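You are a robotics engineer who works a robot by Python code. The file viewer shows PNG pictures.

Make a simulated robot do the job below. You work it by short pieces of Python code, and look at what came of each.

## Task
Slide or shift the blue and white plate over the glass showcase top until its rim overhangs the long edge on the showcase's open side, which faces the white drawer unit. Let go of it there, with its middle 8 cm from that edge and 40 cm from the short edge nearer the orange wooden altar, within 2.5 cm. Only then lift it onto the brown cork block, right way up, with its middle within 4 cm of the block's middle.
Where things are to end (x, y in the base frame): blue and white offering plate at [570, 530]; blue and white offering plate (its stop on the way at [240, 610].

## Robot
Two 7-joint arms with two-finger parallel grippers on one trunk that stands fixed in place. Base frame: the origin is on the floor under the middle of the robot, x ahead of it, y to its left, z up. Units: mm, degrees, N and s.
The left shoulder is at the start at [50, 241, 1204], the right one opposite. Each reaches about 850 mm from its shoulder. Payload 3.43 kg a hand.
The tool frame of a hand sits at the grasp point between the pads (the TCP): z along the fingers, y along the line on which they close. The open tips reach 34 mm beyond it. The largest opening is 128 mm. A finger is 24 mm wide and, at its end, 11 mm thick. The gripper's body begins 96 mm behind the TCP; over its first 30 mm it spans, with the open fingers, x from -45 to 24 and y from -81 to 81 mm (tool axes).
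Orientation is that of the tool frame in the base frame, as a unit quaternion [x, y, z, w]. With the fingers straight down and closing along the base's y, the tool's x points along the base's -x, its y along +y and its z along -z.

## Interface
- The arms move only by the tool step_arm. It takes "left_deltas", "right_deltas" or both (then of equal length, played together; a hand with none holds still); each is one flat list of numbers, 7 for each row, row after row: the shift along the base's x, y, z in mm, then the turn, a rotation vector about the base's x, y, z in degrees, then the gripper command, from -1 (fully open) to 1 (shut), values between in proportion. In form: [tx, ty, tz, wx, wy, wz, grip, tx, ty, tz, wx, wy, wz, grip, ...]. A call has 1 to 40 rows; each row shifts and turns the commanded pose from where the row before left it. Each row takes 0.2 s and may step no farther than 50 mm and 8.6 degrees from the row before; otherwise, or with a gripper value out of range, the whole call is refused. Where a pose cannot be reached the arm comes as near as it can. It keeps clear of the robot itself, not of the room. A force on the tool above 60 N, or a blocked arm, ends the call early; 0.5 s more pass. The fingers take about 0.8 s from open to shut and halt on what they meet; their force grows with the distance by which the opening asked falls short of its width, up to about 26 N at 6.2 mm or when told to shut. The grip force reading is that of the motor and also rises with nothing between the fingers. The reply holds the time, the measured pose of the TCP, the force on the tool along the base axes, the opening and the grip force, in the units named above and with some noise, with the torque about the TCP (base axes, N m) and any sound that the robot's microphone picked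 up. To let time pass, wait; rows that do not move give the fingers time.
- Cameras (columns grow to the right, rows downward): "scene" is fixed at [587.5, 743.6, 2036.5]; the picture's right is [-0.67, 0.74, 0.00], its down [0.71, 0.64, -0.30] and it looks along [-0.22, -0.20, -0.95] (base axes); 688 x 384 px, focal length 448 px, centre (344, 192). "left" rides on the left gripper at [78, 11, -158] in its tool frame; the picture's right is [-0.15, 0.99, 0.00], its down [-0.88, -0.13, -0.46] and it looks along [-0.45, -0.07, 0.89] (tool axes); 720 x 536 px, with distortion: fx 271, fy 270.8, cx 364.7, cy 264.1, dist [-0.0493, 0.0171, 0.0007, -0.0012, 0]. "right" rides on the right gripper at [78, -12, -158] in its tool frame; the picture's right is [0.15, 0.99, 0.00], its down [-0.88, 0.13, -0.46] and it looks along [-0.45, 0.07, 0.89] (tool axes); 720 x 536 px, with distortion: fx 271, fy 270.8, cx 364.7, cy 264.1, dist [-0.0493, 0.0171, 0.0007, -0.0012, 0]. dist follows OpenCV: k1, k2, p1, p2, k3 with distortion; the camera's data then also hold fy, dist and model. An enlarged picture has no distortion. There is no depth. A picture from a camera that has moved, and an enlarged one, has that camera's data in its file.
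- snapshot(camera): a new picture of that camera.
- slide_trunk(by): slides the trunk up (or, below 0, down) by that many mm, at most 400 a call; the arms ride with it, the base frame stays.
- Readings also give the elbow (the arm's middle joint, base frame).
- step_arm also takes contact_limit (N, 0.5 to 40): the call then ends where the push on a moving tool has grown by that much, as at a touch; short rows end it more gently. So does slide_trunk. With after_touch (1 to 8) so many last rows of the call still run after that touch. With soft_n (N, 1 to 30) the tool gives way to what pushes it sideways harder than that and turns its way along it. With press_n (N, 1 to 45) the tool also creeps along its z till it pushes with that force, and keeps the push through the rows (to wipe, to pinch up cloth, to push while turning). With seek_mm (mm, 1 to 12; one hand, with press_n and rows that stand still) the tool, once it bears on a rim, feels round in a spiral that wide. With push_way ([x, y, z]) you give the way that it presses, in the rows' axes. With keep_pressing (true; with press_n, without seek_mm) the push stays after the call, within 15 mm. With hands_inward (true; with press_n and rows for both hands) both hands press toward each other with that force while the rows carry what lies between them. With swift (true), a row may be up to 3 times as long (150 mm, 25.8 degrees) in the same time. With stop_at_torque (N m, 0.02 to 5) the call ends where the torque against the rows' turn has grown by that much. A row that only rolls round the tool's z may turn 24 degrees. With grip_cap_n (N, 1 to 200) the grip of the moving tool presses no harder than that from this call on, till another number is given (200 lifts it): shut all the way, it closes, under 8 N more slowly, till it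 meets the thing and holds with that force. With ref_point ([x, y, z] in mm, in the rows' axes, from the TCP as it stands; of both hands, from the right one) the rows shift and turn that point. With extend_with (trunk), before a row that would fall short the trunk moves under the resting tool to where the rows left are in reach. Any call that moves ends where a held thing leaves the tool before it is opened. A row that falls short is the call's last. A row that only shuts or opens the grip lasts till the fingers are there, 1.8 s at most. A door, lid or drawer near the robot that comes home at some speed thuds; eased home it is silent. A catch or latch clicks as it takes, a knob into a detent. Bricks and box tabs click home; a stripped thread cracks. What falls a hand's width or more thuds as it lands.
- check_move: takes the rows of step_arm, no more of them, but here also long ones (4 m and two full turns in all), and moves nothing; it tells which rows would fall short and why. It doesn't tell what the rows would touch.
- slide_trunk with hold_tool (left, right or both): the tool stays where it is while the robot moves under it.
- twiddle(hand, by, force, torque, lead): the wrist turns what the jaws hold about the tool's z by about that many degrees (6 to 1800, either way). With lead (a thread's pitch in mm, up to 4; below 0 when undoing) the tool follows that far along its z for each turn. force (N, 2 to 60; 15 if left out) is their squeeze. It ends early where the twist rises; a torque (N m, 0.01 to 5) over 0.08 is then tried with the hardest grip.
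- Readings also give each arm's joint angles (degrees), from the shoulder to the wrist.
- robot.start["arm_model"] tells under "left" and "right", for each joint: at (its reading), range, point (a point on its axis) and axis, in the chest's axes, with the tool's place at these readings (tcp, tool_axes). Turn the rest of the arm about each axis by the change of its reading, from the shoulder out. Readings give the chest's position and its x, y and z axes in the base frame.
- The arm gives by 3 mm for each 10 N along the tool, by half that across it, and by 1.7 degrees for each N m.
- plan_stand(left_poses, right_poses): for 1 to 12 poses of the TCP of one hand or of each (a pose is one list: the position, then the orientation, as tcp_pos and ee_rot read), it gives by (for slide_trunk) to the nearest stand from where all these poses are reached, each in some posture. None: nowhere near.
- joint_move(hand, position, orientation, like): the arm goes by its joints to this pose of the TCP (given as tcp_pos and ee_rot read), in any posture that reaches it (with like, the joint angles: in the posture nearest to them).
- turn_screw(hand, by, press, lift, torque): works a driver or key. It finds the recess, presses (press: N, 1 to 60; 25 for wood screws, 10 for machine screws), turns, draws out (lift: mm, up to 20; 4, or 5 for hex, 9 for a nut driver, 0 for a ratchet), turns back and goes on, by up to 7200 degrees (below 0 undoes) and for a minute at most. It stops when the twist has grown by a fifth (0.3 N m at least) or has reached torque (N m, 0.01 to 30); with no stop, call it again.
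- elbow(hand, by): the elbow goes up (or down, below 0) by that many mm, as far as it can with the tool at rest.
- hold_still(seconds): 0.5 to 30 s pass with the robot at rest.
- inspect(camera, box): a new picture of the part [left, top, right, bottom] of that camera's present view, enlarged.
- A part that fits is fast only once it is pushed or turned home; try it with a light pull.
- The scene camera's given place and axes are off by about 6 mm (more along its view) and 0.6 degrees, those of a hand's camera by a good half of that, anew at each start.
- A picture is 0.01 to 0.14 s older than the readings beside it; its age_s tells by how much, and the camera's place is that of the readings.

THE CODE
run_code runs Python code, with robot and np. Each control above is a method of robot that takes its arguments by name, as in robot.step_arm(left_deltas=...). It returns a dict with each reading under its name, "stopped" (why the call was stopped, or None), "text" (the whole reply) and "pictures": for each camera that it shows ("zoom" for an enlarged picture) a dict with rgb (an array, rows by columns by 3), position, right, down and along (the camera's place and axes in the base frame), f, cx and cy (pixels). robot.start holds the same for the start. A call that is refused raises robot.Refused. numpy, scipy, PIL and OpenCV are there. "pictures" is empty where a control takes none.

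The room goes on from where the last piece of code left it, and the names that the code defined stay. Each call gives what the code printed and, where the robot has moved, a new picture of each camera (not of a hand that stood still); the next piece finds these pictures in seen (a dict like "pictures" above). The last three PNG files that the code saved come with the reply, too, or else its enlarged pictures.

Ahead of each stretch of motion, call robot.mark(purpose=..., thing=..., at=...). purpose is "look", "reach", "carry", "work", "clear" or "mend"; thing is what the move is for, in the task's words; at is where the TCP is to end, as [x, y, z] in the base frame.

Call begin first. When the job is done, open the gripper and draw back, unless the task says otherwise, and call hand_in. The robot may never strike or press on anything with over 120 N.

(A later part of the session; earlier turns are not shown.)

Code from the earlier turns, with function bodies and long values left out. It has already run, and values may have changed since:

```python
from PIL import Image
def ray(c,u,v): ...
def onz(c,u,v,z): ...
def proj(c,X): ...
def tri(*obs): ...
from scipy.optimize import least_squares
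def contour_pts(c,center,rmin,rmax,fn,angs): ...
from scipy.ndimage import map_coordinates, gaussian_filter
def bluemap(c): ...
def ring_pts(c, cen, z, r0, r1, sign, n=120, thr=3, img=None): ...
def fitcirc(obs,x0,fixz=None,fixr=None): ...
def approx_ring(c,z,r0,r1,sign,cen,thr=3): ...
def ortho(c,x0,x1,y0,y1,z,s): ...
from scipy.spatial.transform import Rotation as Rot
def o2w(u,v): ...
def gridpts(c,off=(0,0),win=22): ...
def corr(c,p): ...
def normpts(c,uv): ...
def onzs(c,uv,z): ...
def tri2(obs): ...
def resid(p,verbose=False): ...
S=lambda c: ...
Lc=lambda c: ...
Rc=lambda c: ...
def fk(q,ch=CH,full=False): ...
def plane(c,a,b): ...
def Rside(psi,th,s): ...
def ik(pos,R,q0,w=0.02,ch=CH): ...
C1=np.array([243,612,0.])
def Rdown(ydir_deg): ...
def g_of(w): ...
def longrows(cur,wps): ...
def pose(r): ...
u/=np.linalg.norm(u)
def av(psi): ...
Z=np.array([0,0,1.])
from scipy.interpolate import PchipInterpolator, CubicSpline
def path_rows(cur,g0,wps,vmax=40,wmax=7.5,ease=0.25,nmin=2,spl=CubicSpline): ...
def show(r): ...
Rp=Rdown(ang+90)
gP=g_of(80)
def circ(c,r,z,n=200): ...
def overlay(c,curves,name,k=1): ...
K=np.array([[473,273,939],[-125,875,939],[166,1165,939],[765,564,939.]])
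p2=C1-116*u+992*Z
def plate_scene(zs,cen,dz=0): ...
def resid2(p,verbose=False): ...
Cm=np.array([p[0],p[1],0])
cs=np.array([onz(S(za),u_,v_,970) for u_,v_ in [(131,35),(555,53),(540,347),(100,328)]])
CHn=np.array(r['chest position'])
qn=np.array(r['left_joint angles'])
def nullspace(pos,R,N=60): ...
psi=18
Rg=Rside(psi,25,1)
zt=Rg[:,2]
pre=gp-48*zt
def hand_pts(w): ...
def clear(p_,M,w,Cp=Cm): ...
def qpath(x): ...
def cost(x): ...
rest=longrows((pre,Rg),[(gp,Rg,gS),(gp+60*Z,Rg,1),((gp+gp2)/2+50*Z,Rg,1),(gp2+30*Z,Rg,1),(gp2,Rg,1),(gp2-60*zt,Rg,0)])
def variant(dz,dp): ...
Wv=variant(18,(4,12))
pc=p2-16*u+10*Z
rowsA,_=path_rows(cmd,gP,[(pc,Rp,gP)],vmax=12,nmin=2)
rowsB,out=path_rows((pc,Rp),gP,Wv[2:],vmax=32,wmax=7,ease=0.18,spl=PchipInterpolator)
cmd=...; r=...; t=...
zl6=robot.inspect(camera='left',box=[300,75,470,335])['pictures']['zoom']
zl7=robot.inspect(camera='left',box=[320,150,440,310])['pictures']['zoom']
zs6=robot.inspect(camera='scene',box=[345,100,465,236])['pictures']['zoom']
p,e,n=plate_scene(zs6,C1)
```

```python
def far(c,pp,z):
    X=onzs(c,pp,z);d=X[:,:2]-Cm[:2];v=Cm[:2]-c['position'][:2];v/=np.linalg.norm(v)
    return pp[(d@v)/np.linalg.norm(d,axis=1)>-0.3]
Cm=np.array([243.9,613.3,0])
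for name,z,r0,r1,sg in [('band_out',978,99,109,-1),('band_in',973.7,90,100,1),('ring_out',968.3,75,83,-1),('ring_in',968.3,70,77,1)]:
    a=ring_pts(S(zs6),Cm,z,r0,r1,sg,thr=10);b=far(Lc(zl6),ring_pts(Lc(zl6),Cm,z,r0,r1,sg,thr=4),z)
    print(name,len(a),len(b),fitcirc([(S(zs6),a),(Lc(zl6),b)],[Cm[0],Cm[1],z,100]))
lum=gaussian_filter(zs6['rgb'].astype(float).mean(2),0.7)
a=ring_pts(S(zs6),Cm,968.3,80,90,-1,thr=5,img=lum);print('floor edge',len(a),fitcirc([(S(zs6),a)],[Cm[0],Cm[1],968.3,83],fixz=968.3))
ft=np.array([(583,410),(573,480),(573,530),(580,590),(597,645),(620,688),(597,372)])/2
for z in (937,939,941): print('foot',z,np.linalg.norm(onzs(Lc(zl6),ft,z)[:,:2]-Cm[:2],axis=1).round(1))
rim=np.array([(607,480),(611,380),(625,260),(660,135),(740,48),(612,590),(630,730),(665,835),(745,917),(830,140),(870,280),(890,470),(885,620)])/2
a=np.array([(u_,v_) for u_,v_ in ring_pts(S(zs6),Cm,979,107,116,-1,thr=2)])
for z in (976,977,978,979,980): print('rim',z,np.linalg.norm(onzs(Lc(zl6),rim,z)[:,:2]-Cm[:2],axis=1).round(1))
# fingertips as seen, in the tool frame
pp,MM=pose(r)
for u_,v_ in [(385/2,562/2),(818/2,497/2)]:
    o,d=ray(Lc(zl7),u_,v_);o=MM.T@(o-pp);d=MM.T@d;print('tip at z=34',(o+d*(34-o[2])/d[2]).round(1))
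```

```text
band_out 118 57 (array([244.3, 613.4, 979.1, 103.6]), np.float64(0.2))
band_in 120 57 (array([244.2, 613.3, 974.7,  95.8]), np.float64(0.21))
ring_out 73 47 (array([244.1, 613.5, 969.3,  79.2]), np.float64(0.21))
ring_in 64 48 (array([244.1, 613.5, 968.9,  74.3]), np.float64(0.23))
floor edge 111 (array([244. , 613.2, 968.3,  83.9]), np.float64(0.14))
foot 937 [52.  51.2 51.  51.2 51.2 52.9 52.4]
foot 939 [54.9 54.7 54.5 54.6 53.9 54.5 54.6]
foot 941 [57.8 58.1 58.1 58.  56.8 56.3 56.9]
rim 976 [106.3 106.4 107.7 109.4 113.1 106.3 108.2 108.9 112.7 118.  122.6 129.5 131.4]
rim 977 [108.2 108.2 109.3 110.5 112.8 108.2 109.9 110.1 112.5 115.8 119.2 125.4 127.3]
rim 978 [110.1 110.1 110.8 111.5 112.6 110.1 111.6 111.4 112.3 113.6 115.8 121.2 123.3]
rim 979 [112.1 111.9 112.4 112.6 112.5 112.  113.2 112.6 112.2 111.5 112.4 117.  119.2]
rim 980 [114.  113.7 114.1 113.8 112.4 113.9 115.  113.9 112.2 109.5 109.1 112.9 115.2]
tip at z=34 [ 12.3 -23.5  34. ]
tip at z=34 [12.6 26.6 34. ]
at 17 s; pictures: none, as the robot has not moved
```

```python
Cm=np.array([244.1,613.4,0]);a=av(psi)
gp=Cm-82.5*a+965.8*Z-34*zt
off=pose(r)[0]-cmd[0];print(off,gp)
gp=gp-0.5*off
g26=g_of(26)
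rows,out=path_rows(cmd,g26,[(gp,Rg,g26)],vmax=11,ease=0.3)
print(len(out),robot.check_move(left_deltas=rows)['text'])
robot.mark(purpose='reach',thing='blue and white plate',at=[float(x) for x in gp.round(0)])
r=robot.step_arm(left_deltas=rows);show(r);cmd=(gp,Rg)
f0=np.array(r['left_force'])
if r['stopped'] is None and np.linalg.norm(f0)<3 and np.linalg.norm(pose(r)[0]-gp)<3.5:
    r=robot.step_arm(left_deltas=[0,0,0,0,0,0,1]);show(r)
```

```text
[ 0.36441529 -1.81335077  0.34530254] [136.3315399  578.38390468 980.1690209 ]
6 every row is in reach
{'stopped': None, 'time_s': 18.1, 'left_tcp_pos': [138.9, 579.4, 981.2], 'left_ee_rot': [0.494, 0.683, 0.434, 0.319], 'left_force': [-0.2, 0.5, -0.4], 'left_wrist_torque': [-0.01, 0.0, -0.01], 'left_opening': 26.1, 'left_gripper_force': 0.1, 'left_joint angles': [-2.5, 123.2, -113.2, 124.3, -86.0, -86.5, 93.8], 'left_elbow': [51.0, 509.4, 1361.9], "left joints allow a turn about the tool's z of": [260.0, -70.0], 'chest position': [-0.1, -0.8, 1203.9]}
{'stopped': None, 'time_s': 19.8, 'left_tcp_pos': [139.4, 579.2, 981.1], 'left_ee_rot': [0.496, 0.686, 0.429, 0.314], 'left_force': [-0.2, 0.6, 0.6], 'left_mean force': [0.11, 0.04, -0.06], 'left_wrist_torque': [-0.11, 0.36, 0.01], 'left_opening': 5.0, 'left_gripper_force': 26.4, 'left_joint angles': [-2.9, 123.8, -112.8, 124.7, -86.0, -85.7, 94.1], 'left_elbow': [48.5, 507.9, 1361.2], "left joints allow a turn about the tool's z of": [260.0, -70.0], 'chest position': [0.1, -0.5, 1203.9]}
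at 20 s; pictures: scene, left
```

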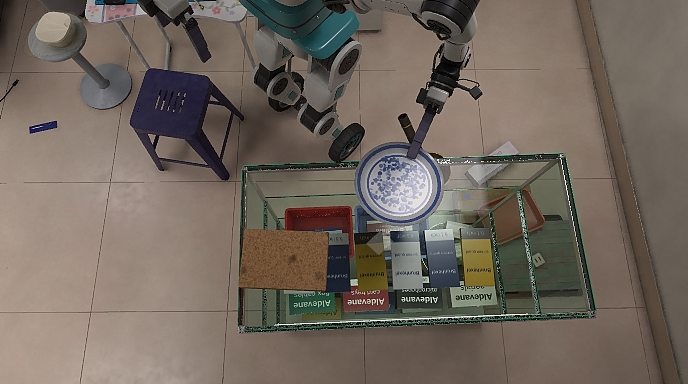

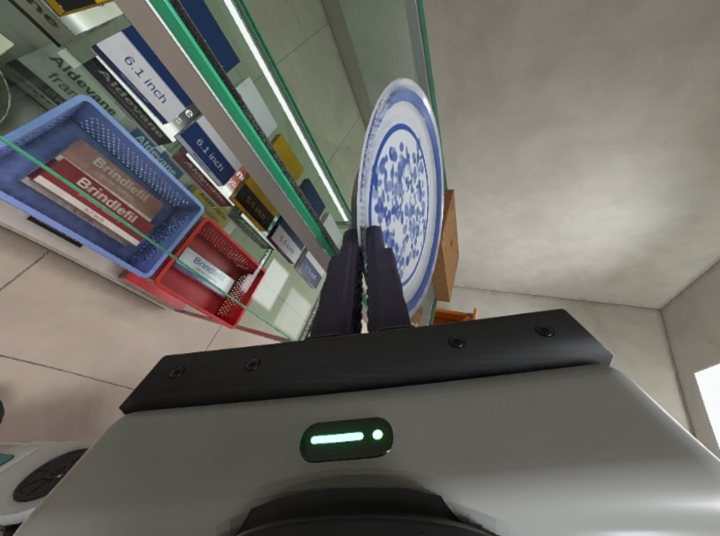

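```python
def plate3d(cams,x0,iters=2):
    # x: centre xyz of the well floor, tilt rotvec x,y (deg)
    rings=[(103.6,10.0,-1),(95.8,5.6,1),(79.2,0.1,-1)]
    x=np.array(x0,float)
    for it in range(iters):
        R=Rot.from_rotvec([x[3],x[4],0],degrees=True).as_matrix();obs=[]
        win=(5,3,2.5)[min(it,2)]
        for c,faronly in cams:
            B=bluemap(c);H,Wd=B.shape
            for rr_,h,sg in rings:
                rs=np.arange(rr_-win,rr_+win,0.1);pp_=[]
                for an in np.linspace(0,2*np.pi,120,endpoint=False):
                    e=np.array([np.cos(an),np.sin(an),0]);v=x[:3]-c['position'];v[2]=0;v/=np.linalg.norm(v)
                    if faronly and e@v<-0.3 and rr_>90: continue
                    X=x[:3]+(rs[:,None]*e+[0,0,h])@R.T;uv=proj(c,X)
                    if uv.min()<2 or uv[:,0].max()>Wd-3 or uv[:,1].max()>H-3: continue
                    vv=map_coordinates(B,[uv[:,1],uv[:,0]],order=1);g=sg*(vv[10:]-vv[:-10]);i=np.argmax(g)
                    if g[i]>(4 if faronly else 8) and 0<i<len(g)-1: pp_.append(uv[i+5])
                if len(pp_): obs.append((c,rr_,h,normpts(c,pp_)@np.array([c['right'],c['down'],c['along']])))
        def f(x):
            R=Rot.from_rotvec([x[3],x[4],0],degrees=True).as_matrix();o_=[]
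            for c,rr_,h,d in obs:
                o=R.T@(c['position']-x[:3]);d=d@R;X=o+d*((h-o[2])/d[:,2])[:,None];o_.append(np.hypot(X[:,0],X[:,1])-rr_)
            return np.concatenate(o_)
        so=least_squares(f,x,loss='cauchy',f_scale=0.5);x=so.x
    return x.round(2),np.median(np.abs(so.fun)).round(2),len(so.fun)
print('before',plate3d([(S(zs6),False),(Lc(zl6),True)],[244,613,969,0,0]))
zl8=robot.inspect(camera='left',box=[300,65,470,335])['pictures']['zoom']
zs8=robot.inspect(camera='scene',box=[345,110,465,236])['pictures']['zoom']
xg=plate3d([(S(zs8),False),(Lc(zl8),True)],[244,613,970,0,-1],3);print('now',xg)
```

```text
before (array([244.24, 613.3 , 969.25,   0.09,  -0.1 ]), np.float64(0.21), 558)
now (array([245.64, 613.19, 973.52,   1.16,  -2.24]), np.float64(0.21), 547)
at 20 s; pictures: 094_zoom.png, 095_zoom.png
```

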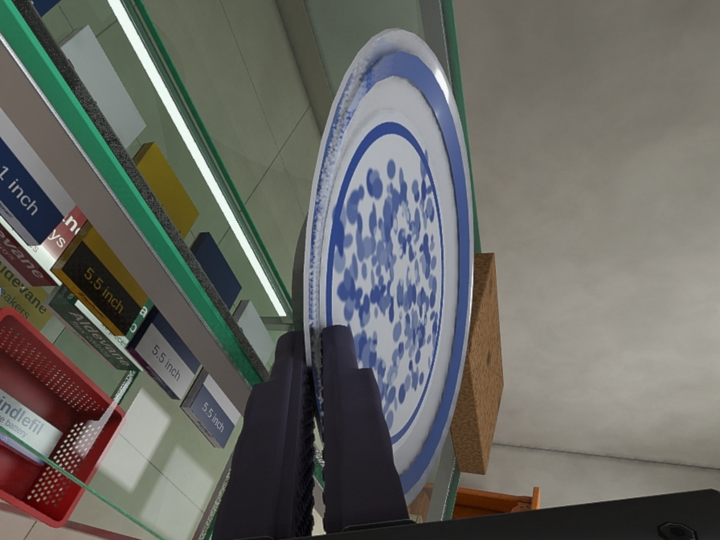

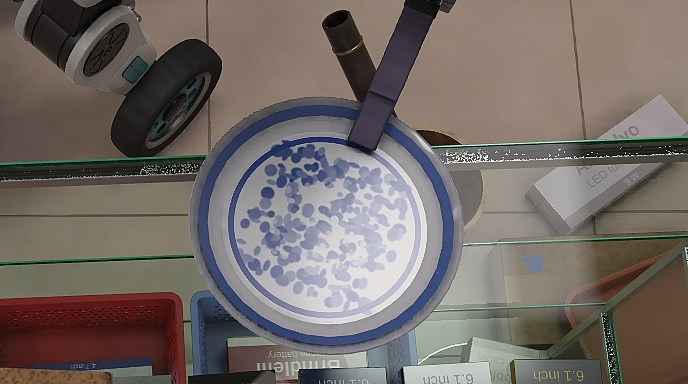

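```python
C2=np.array([570.,532.,0])
shift=C2-np.array([246.,613.2,0])
Rg2=Rside(psi,26,1)
hv=gp+shift+48*Z
w=[(gp+0.01*shift+28*Z,Rg,1),(gp+0.16*shift+62*Z,Rg,1),(gp+0.5*shift+70*Z,Rside(psi,25.5,1),1),(gp+0.88*shift+62*Z,Rg2,1),(hv,Rg2,1)]
rows,out=path_rows(cmd,1,w,vmax=25,ease=0.25,spl=PchipInterpolator)
print(len(out),np.array([o[0] for o in out]).round(0)[::2])
rest=longrows((hv,Rg2),[(hv-18*Z,Rg2,1),(hv-18*Z-50*Rg2[:,2],Rg2,0.5),(hv+30*Z-100*Rg2[:,2],Rg2,0)])
t=robot.check_move(left_deltas=rows+rest)['text'];print(t)
if 'every row' in t:
    robot.mark(purpose='carry',thing='blue and white plate',at=[float(x) for x in (hv-18*Z).round(0)])
    r=robot.step_arm(left_deltas=rows);show(r);cmd=(hv,Rg2)
```

```text
20 [[ 136.  579.  982.]
 [ 138.  579. 1002.]
 [ 162.  573. 1032.]
 [ 209.  561. 1045.]
 [ 257.  549. 1049.]
 [ 305.  537. 1050.]
 [ 354.  525. 1048.]
 [ 402.  513. 1044.]
 [ 440.  503. 1037.]
 [ 458.  499. 1029.]]
left hand would fall short: row 23 (row 23: joint 4 at its end (1 is at the shoulder); short by 41.0 mm and 0.0 degrees; the last pose is in reach with the trunk moved by -100.0 mm; with extend_with the robot looks for a place from which the rows are in reach)
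at 20 s; pictures: scene
```

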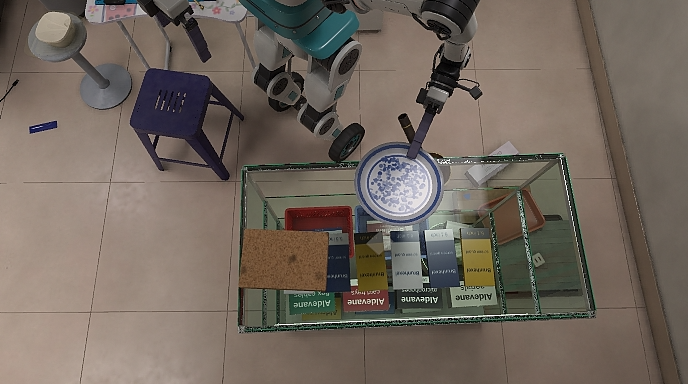

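```python
robot.mark(purpose='carry',thing='blue and white plate',at=[float(x) for x in (hv-18*Z).round(0)])
r=robot.step_arm(left_deltas=rows);show(r);cmd=(hv,Rg2)
zl9=robot.inspect(camera='left',box=[300,65,470,335])['pictures']['zoom']
zs9=robot.inspect(camera='scene',box=[225,200,345,320])['pictures']['zoom']
xh=plate3d([(S(zs9),False),(Lc(zl9),True)],[570,532,1019,0.5,-1],3);print('now',xh)
```

```text
{'stopped': None, 'time_s': 24.2, 'left_tcp_pos': [463.5, 496.8, 1030.0], 'left_ee_rot': [0.498, 0.688, 0.425, 0.313], 'left_force': [-0.1, 0.3, -4.0], 'left_wrist_torque': [-0.17, 0.36, -0.04], 'left_opening': 3.7, 'left_gripper_force': 25.8, 'left_joint angles': [-12.3, 129.9, -32.4, 130.3, -15.5, -44.3, 58.5], 'left_elbow': [106.9, 488.5, 1387.1], "left joints allow a turn about the tool's z of": [250.0, -170.0], 'chest position': [0.3, -0.4, 1203.7]}
now (array([ 569.81,  531.49, 1019.33,   -1.52,   -1.27]), np.float64(0.71), 78)
at 24 s; pictures: scene, left, 099_zoom.png, 100_zoom.png
```

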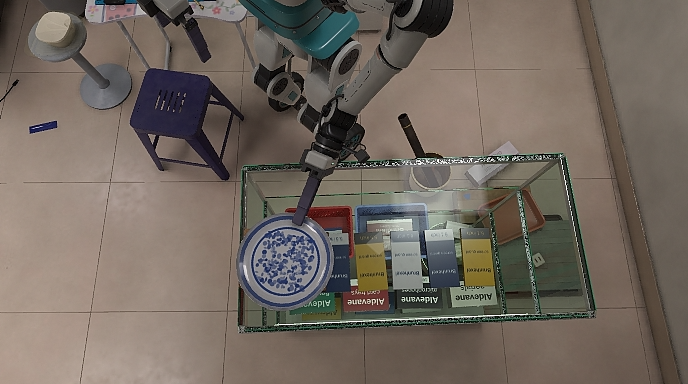

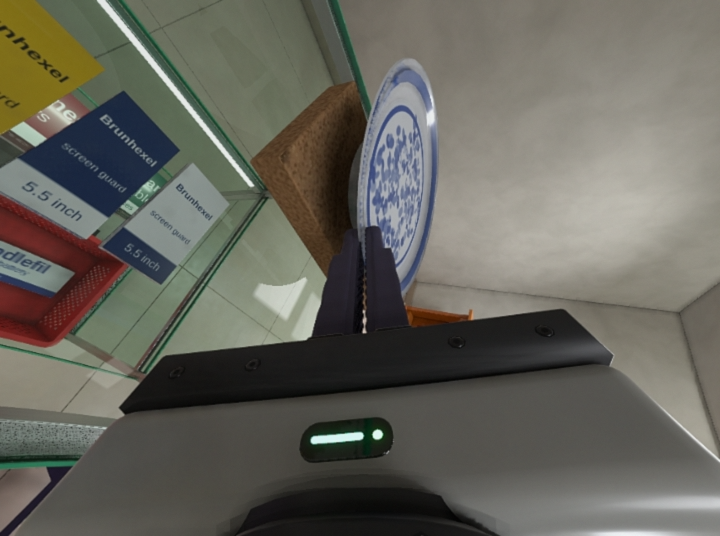

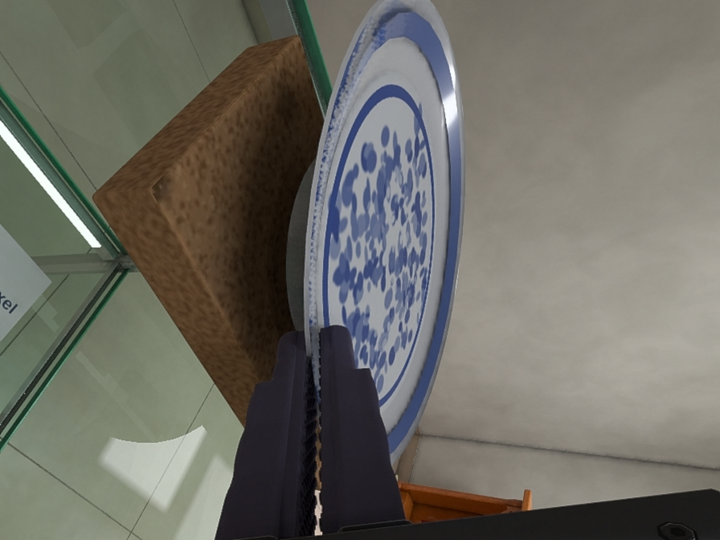

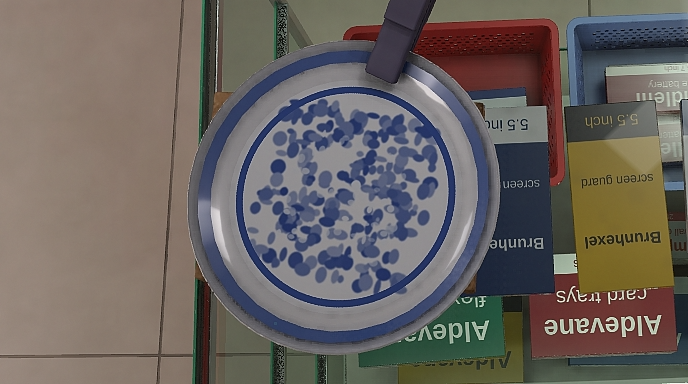

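```python
rimS=[(188,200),(345,40),(499,195),(345,353),(232,88),(452,80),(457,305),(236,310)]
rimL=[(464,150),(460,260),(445,370),(420,435),(450,40),(306,300),(308,220),(322,125),(350,40)]
def f(x):
    R=Rot.from_rotvec([x[3],x[4],0],degrees=True).as_matrix();o_=[]
    for c,pp_ in ((S(zs9),rimS),(Lc(zl9),rimL)):
        d=normpts(c,pp_)@np.array([c['right'],c['down'],c['along']]);o=R.T@(c['position']-x[:3]);d=d@R
        X=o+d*((10.6-o[2])/d[:,2])[:,None];o_.append((np.hypot(X[:,0],X[:,1])-112)*np.abs(d[:,2]))
    return np.concatenate(o_)
so=least_squares(f,[570,532,1019,0,0]);print(so.x.round(1),so.fun.round(1))
xh=plate3d([(S(zs9),False),(Lc(zl9),True)],so.x,3);print(xh)
x=xh[0];Rpl=Rot.from_rotvec([x[3],x[4],0],degrees=True).as_matrix()
cv=[x[:3]+circ([0,0],rr_,h,100)@Rpl.T for rr_,h in [(112,10.6),(95.8,5.6),(79.2,0),(54.5,-30)]]
overlay(Lc(zl9),cv+[np.linspace(cs[i],cs[(i+1)%4],40) for i in range(4)],'ov1.png',2)
overlay(S(zs9),cv+[np.linspace(cs[i],cs[(i+1)%4],40) for i in range(4)],'ov2.png',2)
print('foot centre',x[:3]+Rpl@[0,0,-30],'lowest',cv[3][:,2].min(),'highest',cv[3][:,2].max())
```

```text
[ 571.9  548.1 1016.5    3.7    0.3] [-1.4 -1.5 -2.3 -1.   1.3 -2.8  1.8 -3.6 -0.1 -1.2  1.4  0.3  1.3  0.   0.1  0.  -0.2]
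(array([ 572.83,  547.39, 1015.48,    5.5 ,    0.84]), np.float64(0.22), 547)
foot centre [572.39086793 550.26526951 985.62133311] lowest 980.3387531377616 highest 990.9051052437607
at 24 s; pictures: ov1.png, ov2.png
```

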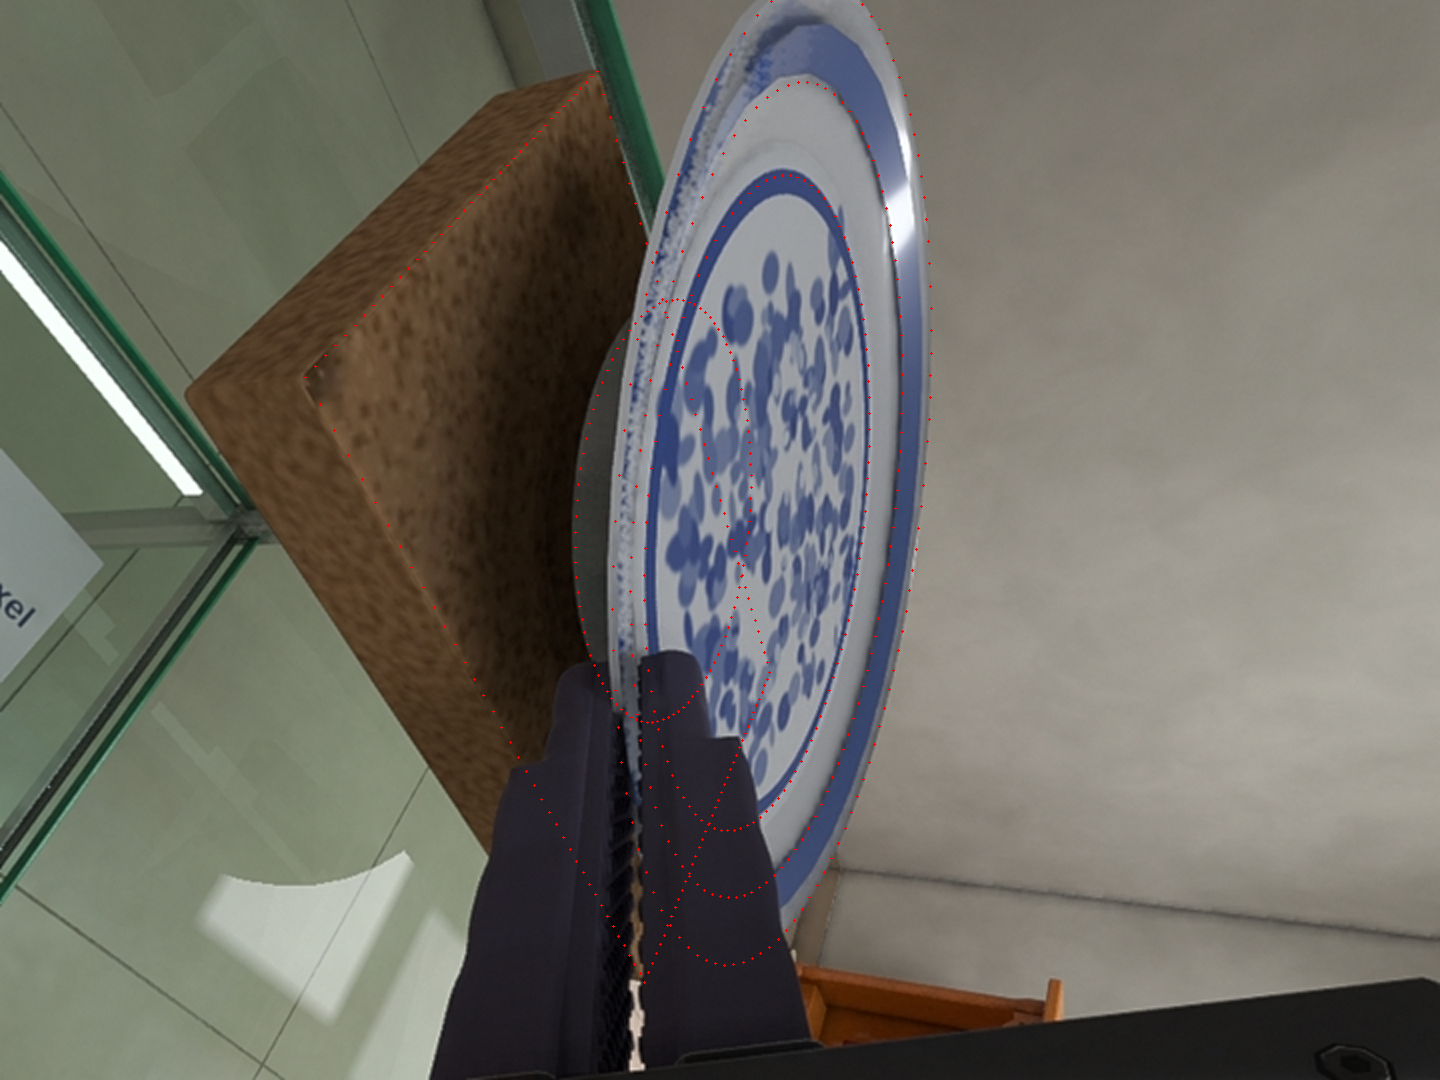

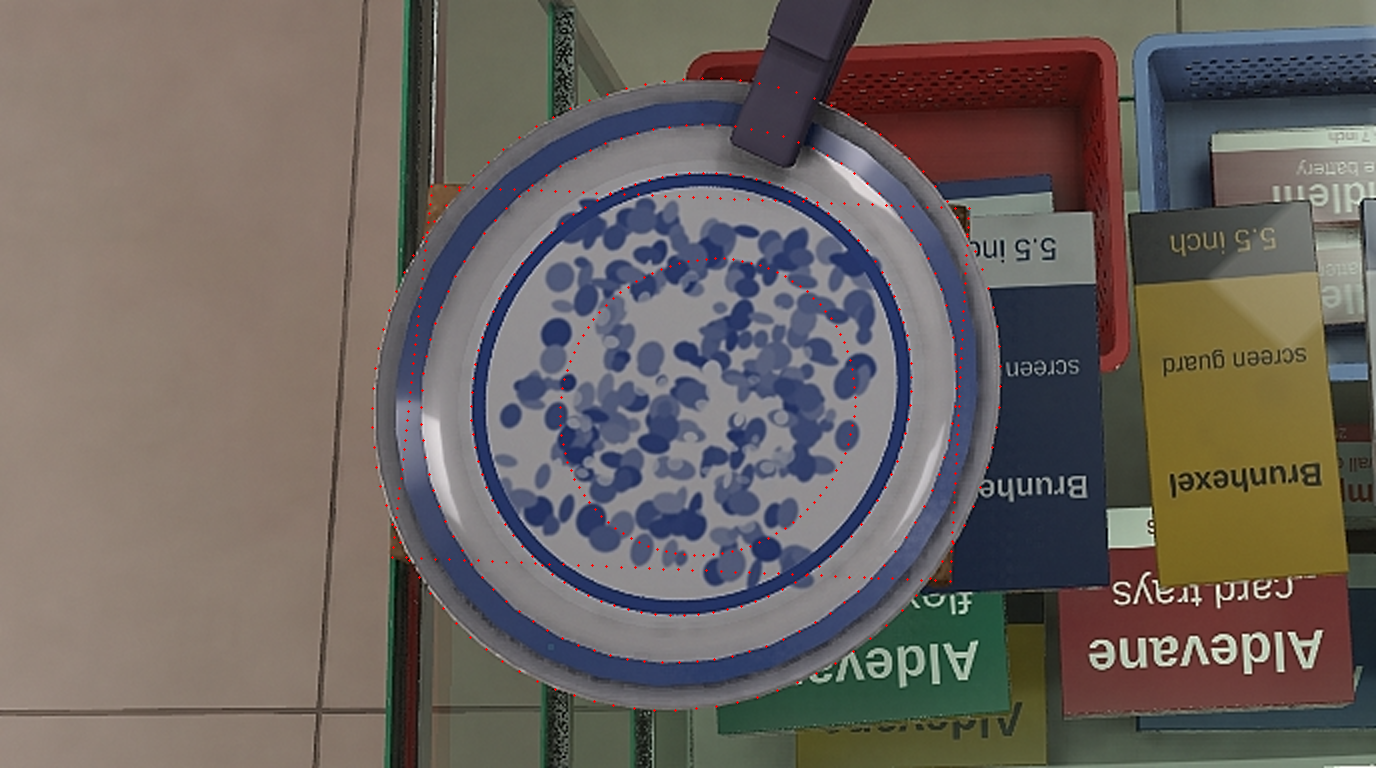

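```python
foot=x[:3]+Rpl@[0,0,-30]
dR=Rpl.T
pm,Mm=pose(r)
def tcp_for(footpos): return cmd[0]+(footpos+dR@(pm-foot)-pm)
Rset=dR@cmd[1]
tgt=np.array([571,533,0.])
pA=tcp_for(tgt+977*Z);pB=tcp_for(tgt+966*Z)
rowsA,_=path_rows(cmd,1,[(pA,Rset,1)],vmax=7,wmax=2,ease=0.25)
rowsB=[0,0,-2.2,0,0,0,1]*5
print(pA.round(1),len(rowsA)//7,robot.check_move(left_deltas=rowsA+rowsB)['text'])
robot.mark(purpose='carry',thing='blue and white plate',at=[float(v) for v in tcp_for(tgt+970*Z).round(0)])
r=robot.step_arm(left_deltas=rowsA+rowsB,contact_limit=3.0);show(r);print(r['text'][:300])
zl10=robot.inspect(camera='left',box=[300,50,480,335])['pictures']['zoom']
zs10=robot.inspect(camera='scene',box=[225,200,345,320])['pictures']['zoom']
print(plate3d([(S(zs10),False),(Lc(zl10),True)],[571,533,1000,0,0],3))
```

```text
[ 458.1  485.2 1022.7] 4 every row is in reach
{'stopped': "stopped in row 9 (left hand): the force on the tool changed by as much as was asked; the commanded pose now lies on the row's line, as far along as the tool got", 'time_s': 26.4, 'left_tcp_pos': [459.3, 484.0, 1018.2], 'left_ee_rot': [0.478, 0.703, 0.4, 0.342], 'left_force': [0.4, -0.2, -0.7], 'left_wrist_torque': [-0.05, 0.26, 0.02], 'left_opening': 3.7, 'left_gripper_force': 26.2, 'left_joint angles': [-10.7, 125.6, -33.2, 130.8, -17.3, -43.9, 60.1], 'left_elbow': [99.2, 498.8, 1369.4], "left joints allow a turn about the tool's z of": [260.0, -160.0], 'chest position': [0.0, -0.7, 1203.7]}
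{'stopped in row 9 (left hand)': "the force on the tool changed by as much as was asked; the commanded pose now lies on the row's line, as far along as the tool got"}
time_s: 26.4
left_tcp_pos: [459.3, 484.0, 1018.2]
left_ee_rot: [0.478, 0.703, 0.4, 0.342]
left_force: [0.4, -0.2, -0.7]
left_wrist_torque: [-0.05, 0.26, 0.02]
left_opening: 3.7
left_gripper_force: 26.2
left_joint angles: [-10.7, 125.6, -33.2, 130.8, -17.3, -43.9, 60.1]
left_elbow: [99.2, 498.8, 1369
(array([ 570.03,  533.22, 1001.54,    0.53,   -0.51]), np.float64(0.21), 525)
at 26 s; pictures: scene, left, 104_zoom.png, 105_zoom.png
```

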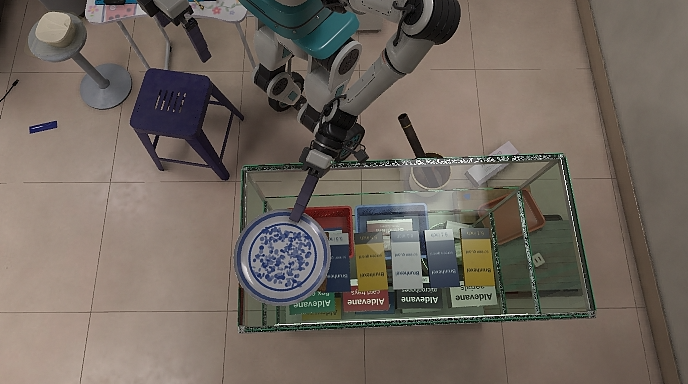

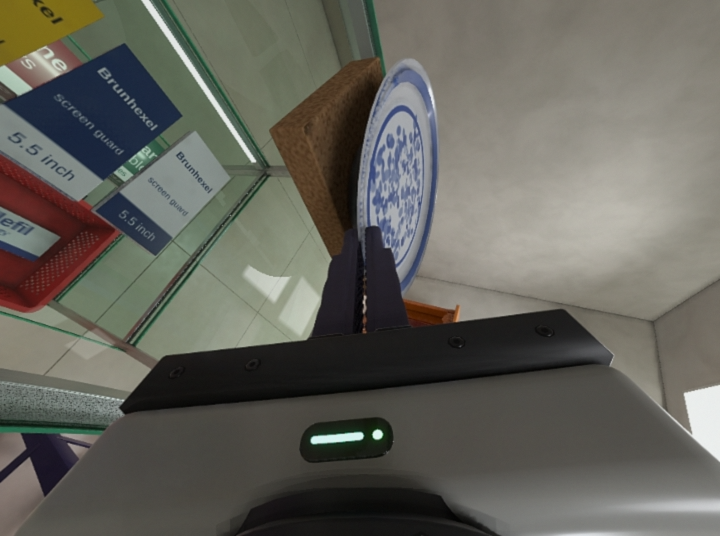

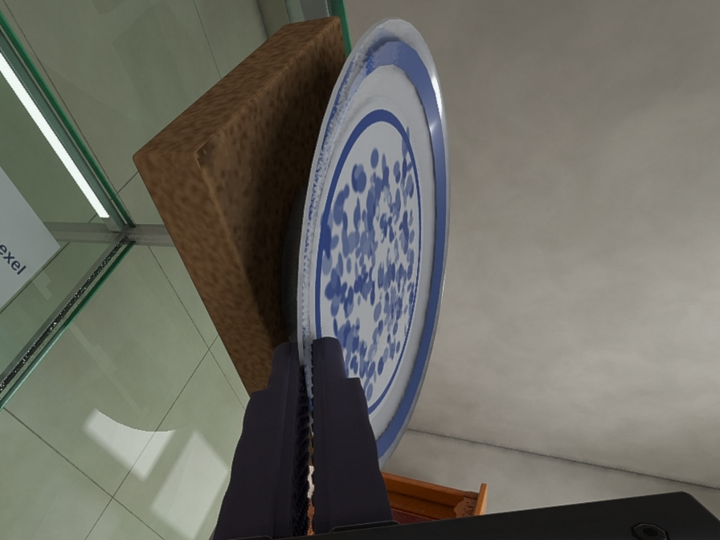

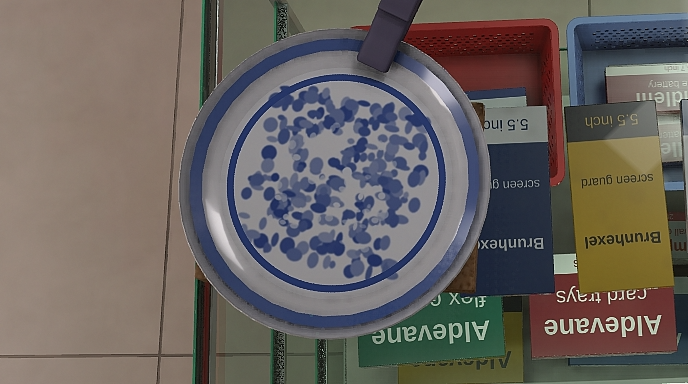

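```python
pc_,Mc=pose(r);zc_=Mc[:,2];g28=g_of(28)
w=[(pc_-25*zc_,Mc,g28),(pc_-50*zc_+2*Z,Mc,g28),(np.array([385,470,1075.]),Rside(16,38,1),g_of(70)),(np.array([370,475,1120.]),Rside(15,52,1),-1)]
rows,out=path_rows((pc_,Mc),g28,w,vmax=22,wmax=6,ease=0.25,spl=PchipInterpolator)
Cf=np.array([570,533,0.])
for p_,M,g in out:
    X=p_+hand_pts((1-g)*64)@M.T;print(p_.round(0),round((1-g)*64),'min r',np.hypot(*(X[:,:2]-Cf[:2]).T).min().round(0),'min z',X[:,2].min().round(0))
t=robot.check_move(left_deltas=[0,0,0,0,0,0,g28]+rows)['text'];print(t)
if 'every row' in t:
    robot.mark(purpose='clear',thing='blue and white plate',at=[370.,475.,1120.])
    r=robot.step_arm(left_deltas=[0,0,0,0,0,0,g28]);show(r)
    if r['left_opening']>22:
        r=robot.step_arm(left_deltas=rows);show(r)
```

```text
[ 456.  483. 1020.] 28 min r 83.0 min z 981.0
[ 445.  480. 1025.] 28 min r 94.0 min z 987.0
[ 427.  475. 1035.] 28 min r 112.0 min z 997.0
[ 411.  472. 1047.] 34 min r 127.0 min z 1005.0
[ 397.  471. 1059.] 51 min r 136.0 min z 1010.0
[ 387.  470. 1071.] 65 min r 140.0 min z 1015.0
[ 379.  471. 1087.] 87 min r 139.0 min z 1024.0
[ 373.  473. 1105.] 110 min r 134.0 min z 1035.0
[ 370.  474. 1116.] 124 min r 130.0 min z 1044.0
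[ 370.  475. 1120.] 128 min r 128.0 min z 1047.0
every row is in reach
{'stopped': None, 'time_s': 28.0, 'left_tcp_pos': [460.2, 485.3, 1014.8], 'left_ee_rot': [0.478, 0.703, 0.4, 0.342], 'left_force': [-0.4, 0.2, -0.7], 'left_mean force': [-0.04, -0.02, -0.11], 'left_wrist_torque': [0.02, 0.03, 0.02], 'left_opening': 27.7, 'left_gripper_force': 0.1, 'left_joint angles': [-11.0, 125.3, -33.0, 130.5, -17.3, -43.8, 60.0], 'left_elbow': [97.2, 499.7, 1367.3], "left joints allow a turn about the tool's z of": [260.0, -160.0], 'chest position': [-0.1, -0.7, 1203.7]}
{'stopped': None, 'time_s': 30.9, 'left_tcp_pos': [372.1, 475.6, 1119.2], 'left_ee_rot': [0.574, 0.752, 0.258, 0.197], 'left_force': [0.2, -0.9, 0.9], 'left_wrist_torque': [0.0, -0.01, -0.01], 'left_opening': 128.0, 'left_gripper_force': 0.1, 'left_joint angles': [25.2, 144.5, -36.0, 131.9, 106.9, -27.7, -55.4], 'left_elbow': [-42.4, 430.2, 1431.6], "left joints allow a turn about the tool's z of": [120.0, -230.0], 'chest position': [-0.1, -0.8, 1204.3]}
at 31 s; pictures: scene, left
```

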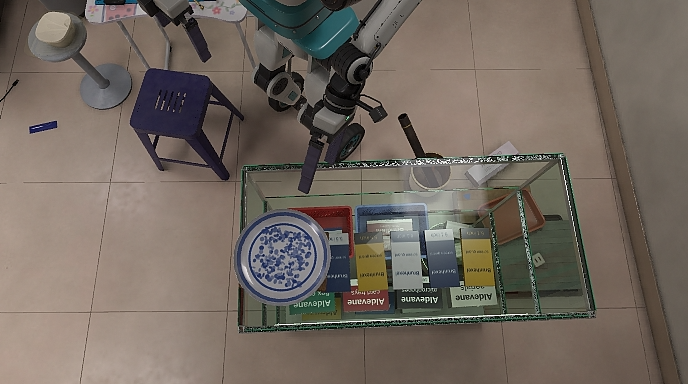

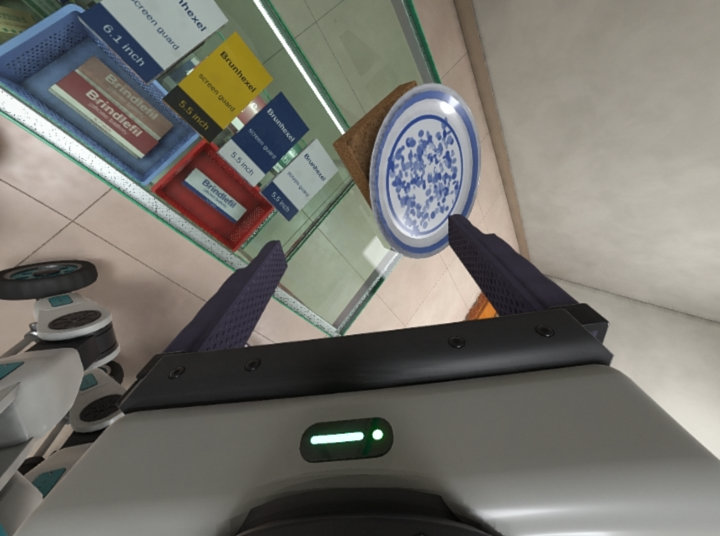

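```python
zl11=robot.inspect(camera='left',box=[320,70,500,270])['pictures']['zoom']
zs11=robot.inspect(camera='scene',box=[225,200,345,320])['pictures']['zoom']
xf=plate3d([(S(zs11),False),(Lc(zl11),True)],[570,533,1000,0,0],3);print(xf,'off the block middle',np.linalg.norm(xf[0][:2]-cs.mean(0)[:2]).round(1))
overlay(Lc(zl11),[np.linspace(cs[i],cs[(i+1)%4],40) for i in range(4)],'ov1.png',1)
overlay(S(zs11),[np.linspace(cs[i],cs[(i+1)%4],40) for i in range(4)],'ov2.png',1)
```

```text
(array([ 570.25,  533.27, 1000.84,    0.49,    0.06]), np.float64(0.2), 598) off the block middle 2.0
at 31 s; pictures: ov1.png, ov2.png
```

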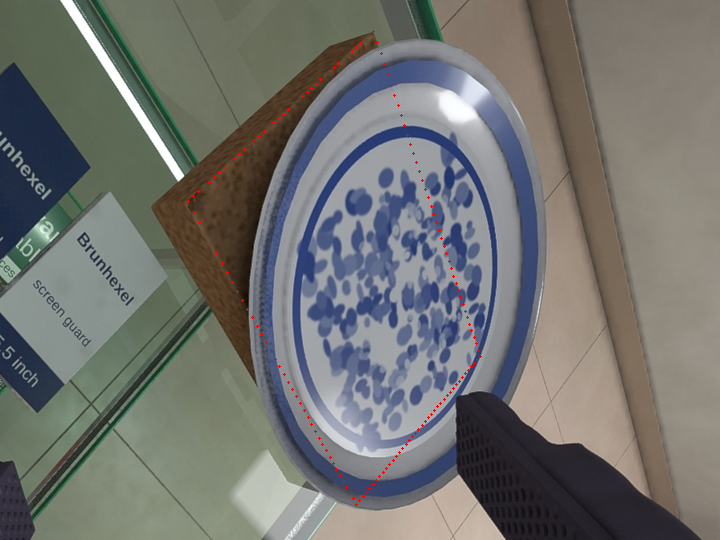

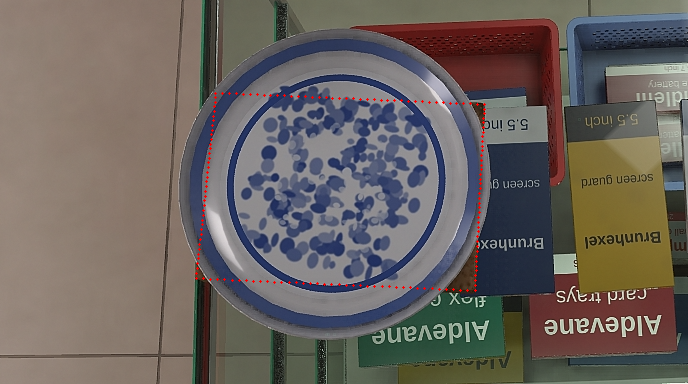

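Request:
hand_in()

```text
Handed in.
```

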